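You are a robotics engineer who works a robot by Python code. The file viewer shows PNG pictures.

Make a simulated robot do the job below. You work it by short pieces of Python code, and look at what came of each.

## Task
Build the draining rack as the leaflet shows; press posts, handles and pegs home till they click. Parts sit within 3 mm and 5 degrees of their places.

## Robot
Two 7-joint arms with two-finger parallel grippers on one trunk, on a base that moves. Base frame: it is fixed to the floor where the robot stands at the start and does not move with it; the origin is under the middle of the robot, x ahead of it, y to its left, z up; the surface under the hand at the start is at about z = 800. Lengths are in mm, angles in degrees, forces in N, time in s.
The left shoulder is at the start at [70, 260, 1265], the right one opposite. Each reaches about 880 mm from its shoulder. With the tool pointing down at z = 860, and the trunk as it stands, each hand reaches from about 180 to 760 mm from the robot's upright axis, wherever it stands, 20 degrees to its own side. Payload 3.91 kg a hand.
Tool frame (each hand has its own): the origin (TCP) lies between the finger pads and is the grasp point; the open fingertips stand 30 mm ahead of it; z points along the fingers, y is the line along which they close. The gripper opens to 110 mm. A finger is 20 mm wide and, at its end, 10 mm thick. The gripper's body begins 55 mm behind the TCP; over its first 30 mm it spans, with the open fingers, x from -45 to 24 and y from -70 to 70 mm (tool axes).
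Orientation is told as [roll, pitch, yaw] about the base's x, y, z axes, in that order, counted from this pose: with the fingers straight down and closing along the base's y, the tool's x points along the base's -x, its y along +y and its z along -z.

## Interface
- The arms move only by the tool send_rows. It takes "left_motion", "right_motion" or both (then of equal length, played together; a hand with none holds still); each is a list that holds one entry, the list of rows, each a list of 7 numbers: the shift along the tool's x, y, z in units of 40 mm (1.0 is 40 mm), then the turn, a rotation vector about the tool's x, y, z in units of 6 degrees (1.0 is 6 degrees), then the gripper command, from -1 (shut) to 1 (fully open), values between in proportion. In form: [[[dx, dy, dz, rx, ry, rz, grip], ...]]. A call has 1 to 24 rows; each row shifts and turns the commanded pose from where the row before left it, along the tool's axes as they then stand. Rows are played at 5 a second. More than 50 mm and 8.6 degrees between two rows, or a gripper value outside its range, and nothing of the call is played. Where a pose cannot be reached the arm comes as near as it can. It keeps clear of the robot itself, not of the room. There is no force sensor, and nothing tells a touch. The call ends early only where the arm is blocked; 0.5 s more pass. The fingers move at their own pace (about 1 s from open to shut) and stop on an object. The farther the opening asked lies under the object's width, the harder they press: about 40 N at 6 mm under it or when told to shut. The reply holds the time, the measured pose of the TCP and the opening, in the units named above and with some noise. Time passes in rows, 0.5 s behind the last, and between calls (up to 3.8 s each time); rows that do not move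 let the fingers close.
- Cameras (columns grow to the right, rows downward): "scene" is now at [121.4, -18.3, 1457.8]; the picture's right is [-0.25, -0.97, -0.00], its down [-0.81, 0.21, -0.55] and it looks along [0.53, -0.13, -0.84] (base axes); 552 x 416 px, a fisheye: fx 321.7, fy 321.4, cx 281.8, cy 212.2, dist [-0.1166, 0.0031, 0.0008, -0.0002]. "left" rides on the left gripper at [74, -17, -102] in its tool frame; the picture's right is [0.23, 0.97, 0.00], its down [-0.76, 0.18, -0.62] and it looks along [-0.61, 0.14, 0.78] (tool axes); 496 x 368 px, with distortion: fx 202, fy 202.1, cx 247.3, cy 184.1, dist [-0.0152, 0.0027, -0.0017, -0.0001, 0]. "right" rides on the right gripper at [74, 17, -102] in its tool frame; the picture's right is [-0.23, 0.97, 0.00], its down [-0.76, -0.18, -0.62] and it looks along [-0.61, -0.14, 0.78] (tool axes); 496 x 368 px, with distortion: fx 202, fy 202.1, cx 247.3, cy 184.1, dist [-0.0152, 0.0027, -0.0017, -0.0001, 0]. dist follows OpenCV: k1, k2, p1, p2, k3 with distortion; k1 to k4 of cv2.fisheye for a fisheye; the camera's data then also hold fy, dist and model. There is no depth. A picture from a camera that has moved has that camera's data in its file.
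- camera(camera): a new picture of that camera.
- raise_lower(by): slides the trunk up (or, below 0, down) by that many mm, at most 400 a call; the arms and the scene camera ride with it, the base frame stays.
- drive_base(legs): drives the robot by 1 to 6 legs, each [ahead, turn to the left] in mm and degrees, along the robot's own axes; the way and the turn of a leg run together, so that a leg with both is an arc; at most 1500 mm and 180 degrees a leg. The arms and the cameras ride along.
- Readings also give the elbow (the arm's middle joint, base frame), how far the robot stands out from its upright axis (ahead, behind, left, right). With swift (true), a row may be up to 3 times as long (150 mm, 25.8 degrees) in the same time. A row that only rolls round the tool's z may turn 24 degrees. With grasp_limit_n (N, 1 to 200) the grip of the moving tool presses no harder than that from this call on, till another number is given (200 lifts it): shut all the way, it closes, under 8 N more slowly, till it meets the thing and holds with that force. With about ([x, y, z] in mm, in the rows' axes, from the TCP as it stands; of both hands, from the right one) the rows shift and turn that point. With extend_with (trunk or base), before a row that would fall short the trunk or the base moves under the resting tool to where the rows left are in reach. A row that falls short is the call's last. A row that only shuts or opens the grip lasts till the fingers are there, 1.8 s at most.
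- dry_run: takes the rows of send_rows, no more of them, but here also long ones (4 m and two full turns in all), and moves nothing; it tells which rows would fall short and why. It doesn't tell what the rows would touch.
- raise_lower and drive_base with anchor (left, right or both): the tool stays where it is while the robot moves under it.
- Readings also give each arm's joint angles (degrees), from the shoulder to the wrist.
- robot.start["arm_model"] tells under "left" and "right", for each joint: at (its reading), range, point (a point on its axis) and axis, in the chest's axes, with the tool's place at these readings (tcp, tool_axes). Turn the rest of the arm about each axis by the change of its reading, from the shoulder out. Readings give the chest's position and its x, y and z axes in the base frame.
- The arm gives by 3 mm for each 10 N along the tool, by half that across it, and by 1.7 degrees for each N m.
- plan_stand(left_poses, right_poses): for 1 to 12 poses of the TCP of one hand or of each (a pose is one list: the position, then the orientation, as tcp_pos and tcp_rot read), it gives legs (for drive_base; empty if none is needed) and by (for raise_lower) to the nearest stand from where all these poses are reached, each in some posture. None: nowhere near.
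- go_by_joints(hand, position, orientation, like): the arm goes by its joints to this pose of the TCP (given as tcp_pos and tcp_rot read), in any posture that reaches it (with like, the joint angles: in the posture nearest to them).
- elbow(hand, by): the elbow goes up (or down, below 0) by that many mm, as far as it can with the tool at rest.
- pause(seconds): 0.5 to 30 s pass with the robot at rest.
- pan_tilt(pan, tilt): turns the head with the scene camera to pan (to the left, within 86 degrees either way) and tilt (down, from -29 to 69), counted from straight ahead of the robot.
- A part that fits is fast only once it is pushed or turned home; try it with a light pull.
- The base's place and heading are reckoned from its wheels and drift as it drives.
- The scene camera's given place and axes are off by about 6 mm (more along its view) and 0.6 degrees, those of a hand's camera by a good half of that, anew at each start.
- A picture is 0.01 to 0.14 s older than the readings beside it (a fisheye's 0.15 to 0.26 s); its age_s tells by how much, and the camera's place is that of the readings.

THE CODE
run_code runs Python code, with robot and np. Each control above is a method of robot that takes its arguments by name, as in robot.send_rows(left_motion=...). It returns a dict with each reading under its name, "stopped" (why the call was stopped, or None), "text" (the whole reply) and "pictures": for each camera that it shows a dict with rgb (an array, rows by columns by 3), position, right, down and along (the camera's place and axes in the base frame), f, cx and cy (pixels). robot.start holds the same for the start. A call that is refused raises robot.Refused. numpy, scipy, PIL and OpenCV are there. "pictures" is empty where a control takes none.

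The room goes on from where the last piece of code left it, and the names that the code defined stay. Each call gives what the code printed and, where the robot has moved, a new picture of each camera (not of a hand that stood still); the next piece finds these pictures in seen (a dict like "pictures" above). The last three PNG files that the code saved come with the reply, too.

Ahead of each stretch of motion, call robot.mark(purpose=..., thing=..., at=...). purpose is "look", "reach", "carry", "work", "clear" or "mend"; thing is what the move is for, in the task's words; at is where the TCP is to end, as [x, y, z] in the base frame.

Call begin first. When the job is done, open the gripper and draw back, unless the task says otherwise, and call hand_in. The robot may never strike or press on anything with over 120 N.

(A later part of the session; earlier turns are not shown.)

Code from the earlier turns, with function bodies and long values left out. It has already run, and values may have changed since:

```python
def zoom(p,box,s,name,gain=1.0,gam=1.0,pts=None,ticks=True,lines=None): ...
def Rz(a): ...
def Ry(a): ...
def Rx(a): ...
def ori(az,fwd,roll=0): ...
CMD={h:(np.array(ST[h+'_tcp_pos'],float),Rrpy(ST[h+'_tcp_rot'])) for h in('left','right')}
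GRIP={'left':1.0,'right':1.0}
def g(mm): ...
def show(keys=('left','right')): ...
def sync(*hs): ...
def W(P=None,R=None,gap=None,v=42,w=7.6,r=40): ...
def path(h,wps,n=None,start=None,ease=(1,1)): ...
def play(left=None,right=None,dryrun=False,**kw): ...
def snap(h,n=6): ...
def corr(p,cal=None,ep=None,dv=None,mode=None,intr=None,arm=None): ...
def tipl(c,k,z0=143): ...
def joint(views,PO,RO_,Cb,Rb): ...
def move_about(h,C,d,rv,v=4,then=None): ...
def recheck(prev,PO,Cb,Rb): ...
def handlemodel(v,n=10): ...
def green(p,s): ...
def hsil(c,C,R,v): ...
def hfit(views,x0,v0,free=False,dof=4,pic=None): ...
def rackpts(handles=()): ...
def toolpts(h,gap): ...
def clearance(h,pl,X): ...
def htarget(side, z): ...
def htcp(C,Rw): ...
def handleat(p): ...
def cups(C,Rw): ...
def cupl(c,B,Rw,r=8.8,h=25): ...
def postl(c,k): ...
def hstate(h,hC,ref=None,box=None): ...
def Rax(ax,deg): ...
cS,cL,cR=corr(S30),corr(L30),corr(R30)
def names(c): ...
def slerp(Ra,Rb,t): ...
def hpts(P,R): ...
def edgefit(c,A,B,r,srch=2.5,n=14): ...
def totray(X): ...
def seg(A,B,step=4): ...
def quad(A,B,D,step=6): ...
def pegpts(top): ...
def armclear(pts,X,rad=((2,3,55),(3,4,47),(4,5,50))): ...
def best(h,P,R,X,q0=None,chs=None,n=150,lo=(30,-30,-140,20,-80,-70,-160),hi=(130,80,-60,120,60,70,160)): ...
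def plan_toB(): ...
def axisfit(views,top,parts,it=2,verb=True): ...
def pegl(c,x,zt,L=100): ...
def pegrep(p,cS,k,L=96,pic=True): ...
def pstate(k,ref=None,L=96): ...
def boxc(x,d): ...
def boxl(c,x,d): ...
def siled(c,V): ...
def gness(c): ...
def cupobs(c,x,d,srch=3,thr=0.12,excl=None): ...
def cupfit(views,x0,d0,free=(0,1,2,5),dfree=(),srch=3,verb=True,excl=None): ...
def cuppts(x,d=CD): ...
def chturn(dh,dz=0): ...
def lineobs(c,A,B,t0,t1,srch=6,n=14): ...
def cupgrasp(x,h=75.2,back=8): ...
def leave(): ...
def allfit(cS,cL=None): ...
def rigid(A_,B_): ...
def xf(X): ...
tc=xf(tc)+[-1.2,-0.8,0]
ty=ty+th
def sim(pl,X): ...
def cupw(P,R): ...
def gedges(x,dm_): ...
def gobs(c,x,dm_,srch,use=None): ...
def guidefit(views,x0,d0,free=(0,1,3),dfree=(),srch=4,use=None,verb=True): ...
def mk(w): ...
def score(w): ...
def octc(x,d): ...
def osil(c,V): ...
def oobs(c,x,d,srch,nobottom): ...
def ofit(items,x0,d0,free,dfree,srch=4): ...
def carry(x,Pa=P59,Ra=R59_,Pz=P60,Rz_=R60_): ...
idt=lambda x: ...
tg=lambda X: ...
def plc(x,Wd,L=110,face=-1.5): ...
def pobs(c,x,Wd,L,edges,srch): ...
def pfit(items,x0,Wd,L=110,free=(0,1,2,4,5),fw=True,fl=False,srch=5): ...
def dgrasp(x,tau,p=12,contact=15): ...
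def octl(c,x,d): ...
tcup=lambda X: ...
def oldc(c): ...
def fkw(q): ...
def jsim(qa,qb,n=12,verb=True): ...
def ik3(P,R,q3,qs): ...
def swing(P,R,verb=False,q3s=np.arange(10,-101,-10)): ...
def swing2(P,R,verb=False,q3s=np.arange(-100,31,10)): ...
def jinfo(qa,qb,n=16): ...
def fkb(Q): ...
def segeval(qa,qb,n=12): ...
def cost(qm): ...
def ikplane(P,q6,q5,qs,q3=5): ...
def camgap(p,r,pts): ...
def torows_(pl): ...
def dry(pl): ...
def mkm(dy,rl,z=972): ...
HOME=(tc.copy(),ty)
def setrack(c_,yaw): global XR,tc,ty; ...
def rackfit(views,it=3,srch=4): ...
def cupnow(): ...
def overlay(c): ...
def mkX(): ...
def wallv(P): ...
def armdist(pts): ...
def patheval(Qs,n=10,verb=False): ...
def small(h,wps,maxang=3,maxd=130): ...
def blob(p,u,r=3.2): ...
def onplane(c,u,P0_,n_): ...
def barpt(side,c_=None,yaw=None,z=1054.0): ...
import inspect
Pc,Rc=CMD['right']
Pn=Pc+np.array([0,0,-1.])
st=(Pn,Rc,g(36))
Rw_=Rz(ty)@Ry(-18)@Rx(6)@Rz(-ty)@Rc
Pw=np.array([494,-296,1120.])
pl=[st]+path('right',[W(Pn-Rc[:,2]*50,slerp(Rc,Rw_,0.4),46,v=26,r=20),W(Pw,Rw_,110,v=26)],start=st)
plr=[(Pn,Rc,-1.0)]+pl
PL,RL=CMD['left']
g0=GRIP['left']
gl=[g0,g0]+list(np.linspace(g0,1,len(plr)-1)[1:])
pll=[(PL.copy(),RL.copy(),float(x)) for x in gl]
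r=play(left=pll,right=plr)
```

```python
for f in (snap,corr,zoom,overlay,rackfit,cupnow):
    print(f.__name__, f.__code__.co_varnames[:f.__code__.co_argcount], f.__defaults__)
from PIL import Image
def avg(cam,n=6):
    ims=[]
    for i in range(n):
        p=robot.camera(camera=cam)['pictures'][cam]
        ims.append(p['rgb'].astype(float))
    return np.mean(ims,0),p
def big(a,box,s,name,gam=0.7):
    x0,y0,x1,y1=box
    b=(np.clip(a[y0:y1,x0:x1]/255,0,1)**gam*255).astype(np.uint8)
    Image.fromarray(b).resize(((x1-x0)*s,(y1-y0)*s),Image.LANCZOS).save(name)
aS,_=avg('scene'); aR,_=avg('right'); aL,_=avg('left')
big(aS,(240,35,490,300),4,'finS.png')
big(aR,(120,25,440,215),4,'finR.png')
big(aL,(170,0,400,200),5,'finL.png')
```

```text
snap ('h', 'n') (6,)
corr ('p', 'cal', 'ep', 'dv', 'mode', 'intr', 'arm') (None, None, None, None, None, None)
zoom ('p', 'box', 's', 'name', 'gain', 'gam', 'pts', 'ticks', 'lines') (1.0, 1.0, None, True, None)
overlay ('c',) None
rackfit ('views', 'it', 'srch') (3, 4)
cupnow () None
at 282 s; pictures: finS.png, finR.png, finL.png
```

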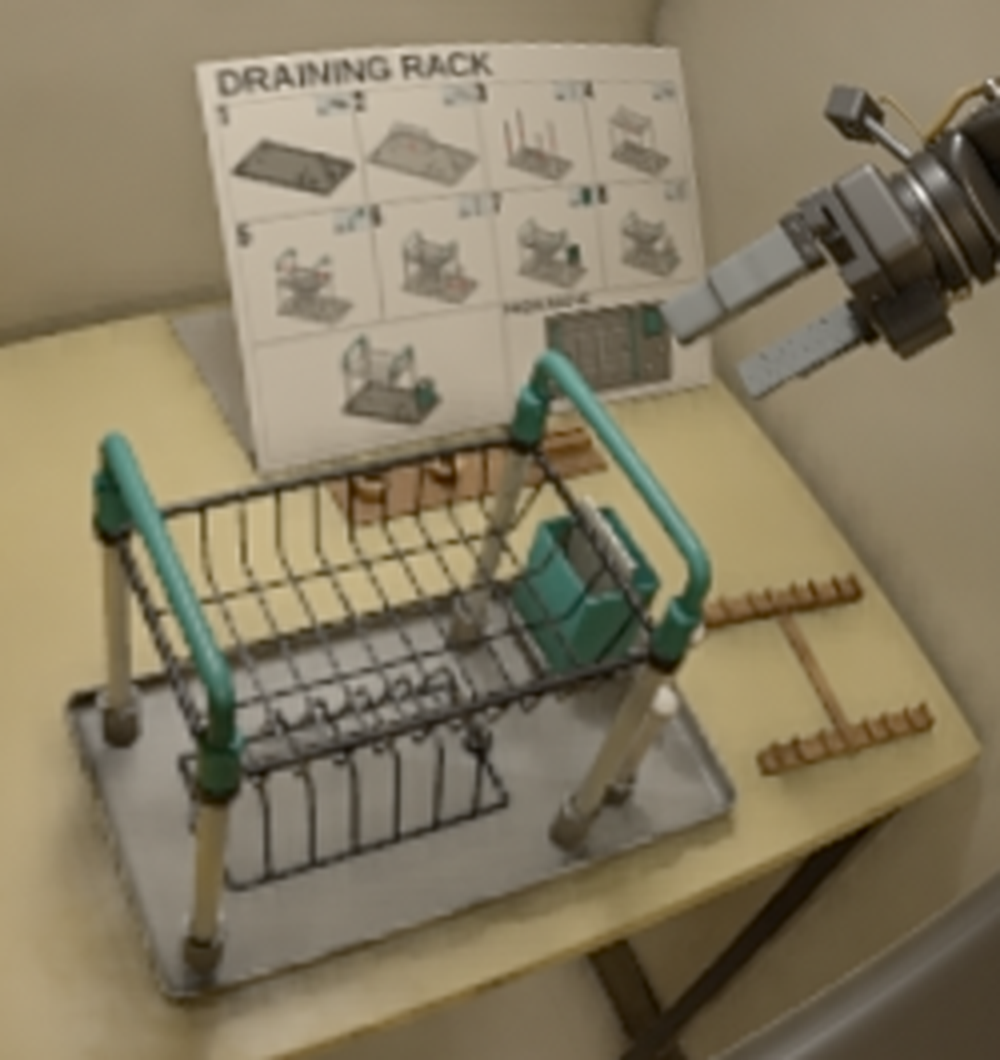

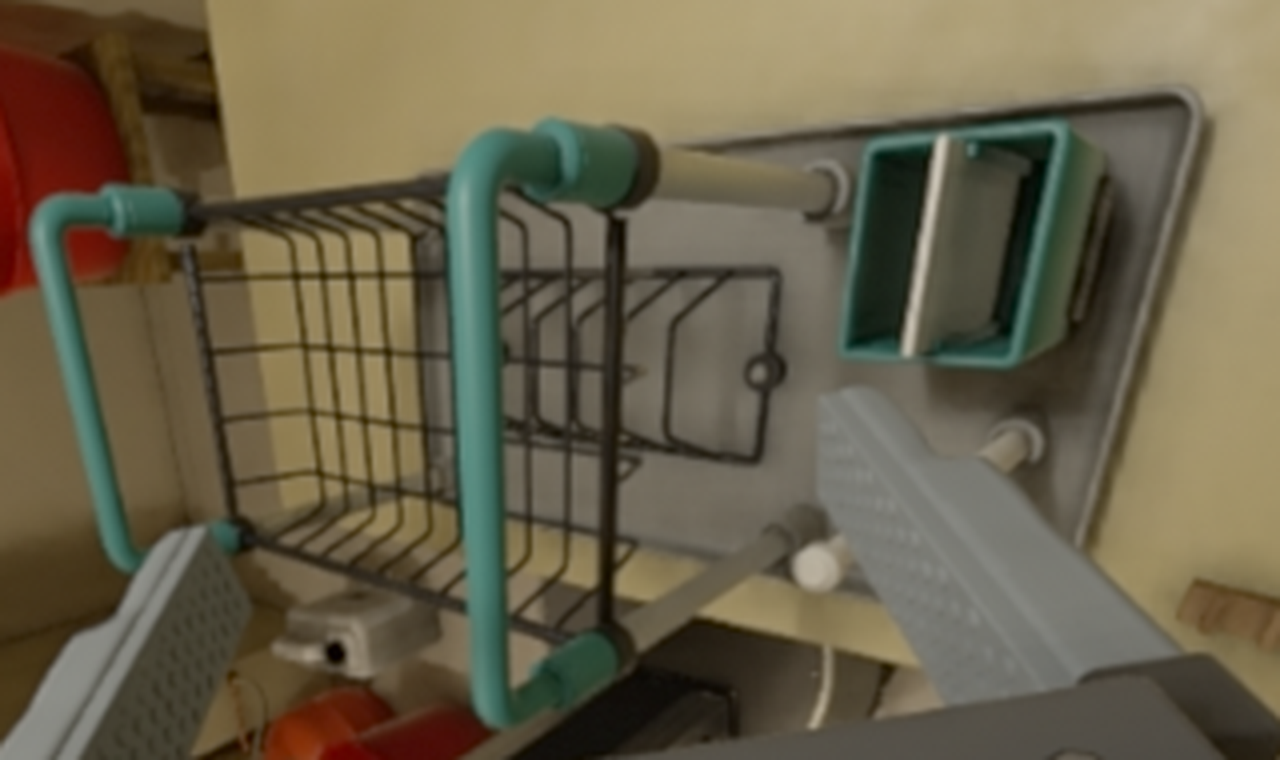

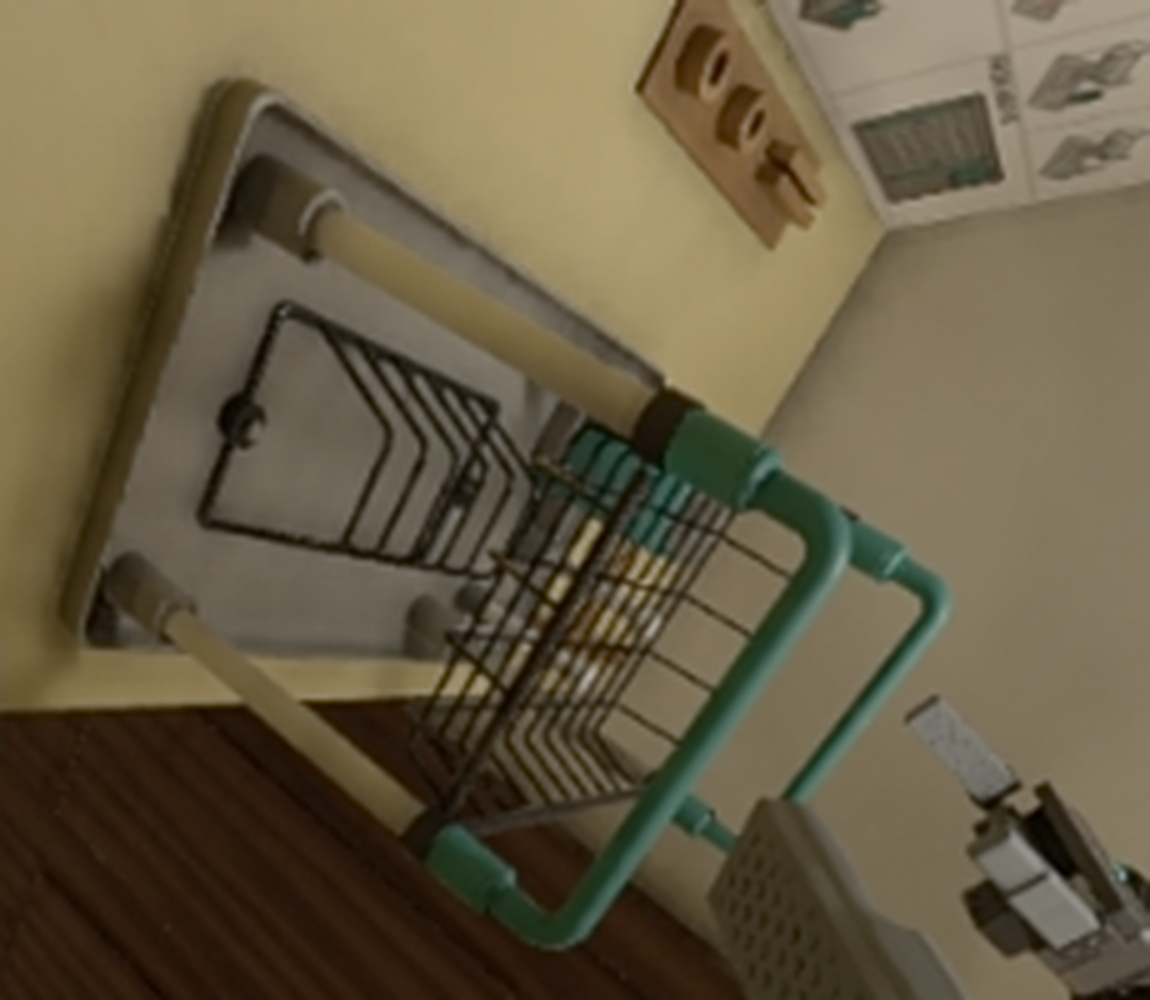

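```python
print('before',tc,ty,'HOME',HOME)
try:
    cS=corr(snap('scene')); cL=corr(snap('left'))
    print(rackfit([(cS,('NL','NR','FL')),(cL,('NL','FL'))]))
    print('after',tc,ty)
except Exception as e:
    import traceback; traceback.print_exc()
try:
    cR=corr(snap('right'))
    o=overlay(cR)
    print(type(o), len(o) if hasattr(o,'__len__') else '')
    zoom(cR,(120,25,440,215),4,'ovR.png',gam=0.7,lines=o)
    zoom(cS,(240,110,450,300),5,'ovS.png',gam=0.7,lines=overlay(cS))
except Exception as e:
    import traceback; traceback.print_exc()
```

```text
before [ 464.37 -113.81  839.58] 8.777054338845032 HOME (array([ 462.85, -117.84,  839.58]), np.float64(9.16289699997763))
Traceback (most recent call last):
  File "code210", line 3, in <module>
    cS=corr(snap('scene')); cL=corr(snap('left'))
            ~~~~^^^^^^^^^
  File "code23", line 5, in snap
    p=avg(h,n);p['name']=h;p['t']=ST['time_s']
               ~^^^^^^^^
TypeError: 'tuple' object does not support item assignment
Traceback (most recent call last):
  File "code210", line 9, in <module>
    cR=corr(snap('right'))
            ~~~~^^^^^^^^^
  File "code23", line 5, in snap
    p=avg(h,n);p['name']=h;p['t']=ST['time_s']
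               ~^^^^^^^^
TypeError: 'tuple' object does not support item assignment
at 282 s; pictures: none, as the robot has not moved
```

```python
def avg(cam,n=6):
    ims=[]
    for i in range(n):
        p=robot.camera(camera=cam)['pictures'][cam]
        ims.append(p['rgb'].astype(float))
    p=dict(p); p['rgb']=np.mean(ims,0)
    return p
import traceback
try:
    cS=corr(snap('scene')); cL=corr(snap('left'))
    print(rackfit([(cS,('NL','NR','FL')),(cL,('NL','FL'))]))
    print('after',tc,ty)
except Exception as e:
    traceback.print_exc()
try:
    cR=corr(snap('right'))
    o=overlay(cR)
    print(type(o), len(o) if hasattr(o,'__len__') else '')
    zoom(cR,(120,25,440,215),4,'ovR.png',gam=0.7,lines=o)
    zoom(cS,(240,110,450,300),5,'ovS.png',gam=0.7,lines=overlay(cS))
except Exception as e:
    traceback.print_exc()
```

```text
rack [ 464.05 -116.47  839.58] 8.690126680098759 n 14 med 0.17
None
after [ 464.05 -116.47  839.58] 8.690126680098759
<class 'list'> 24
at 282 s; pictures: ovR.png, ovS.png
```

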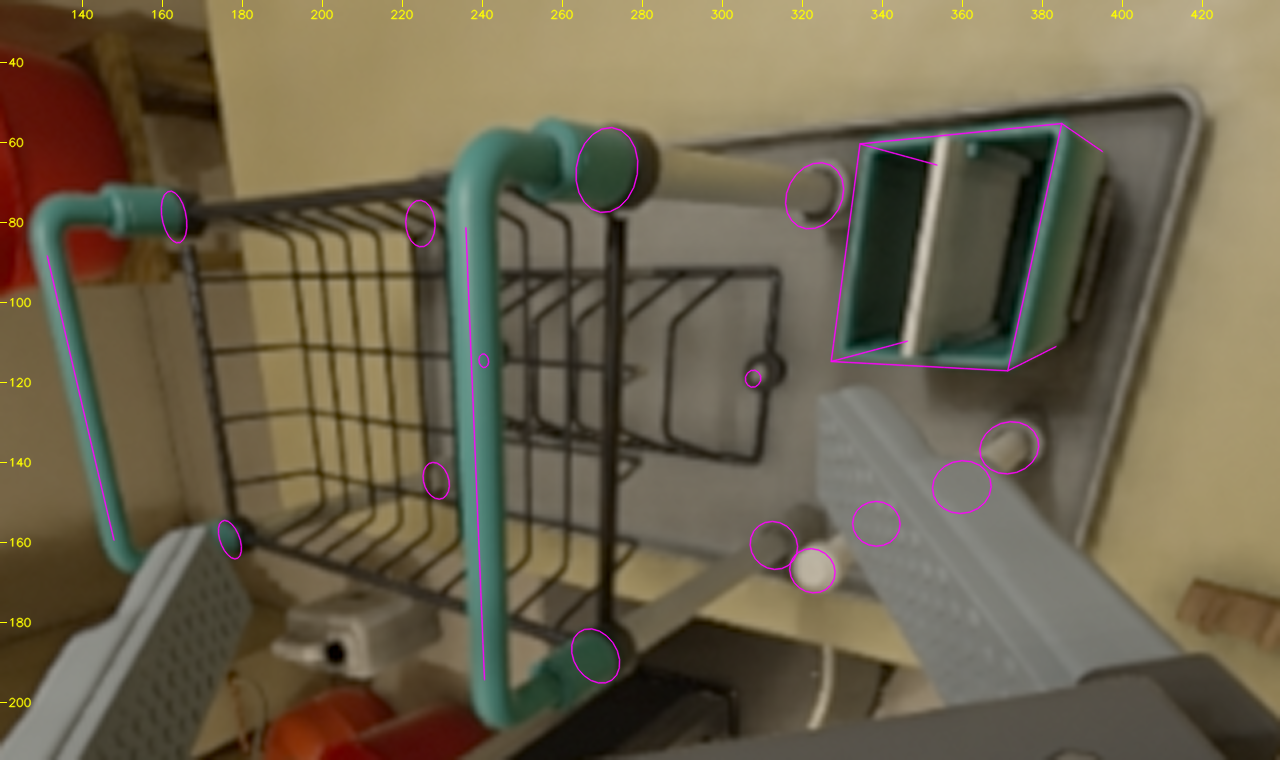

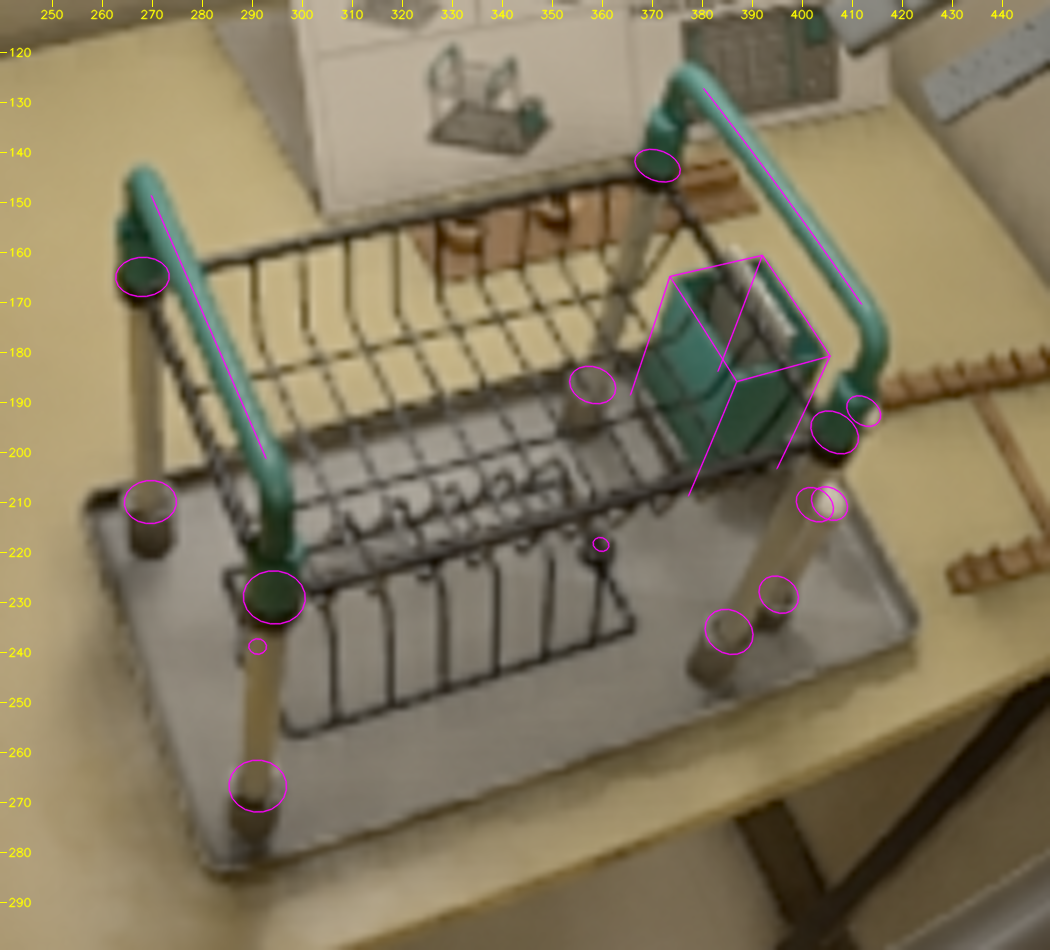

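Request:
hand_in()

```text
Handed in.
```

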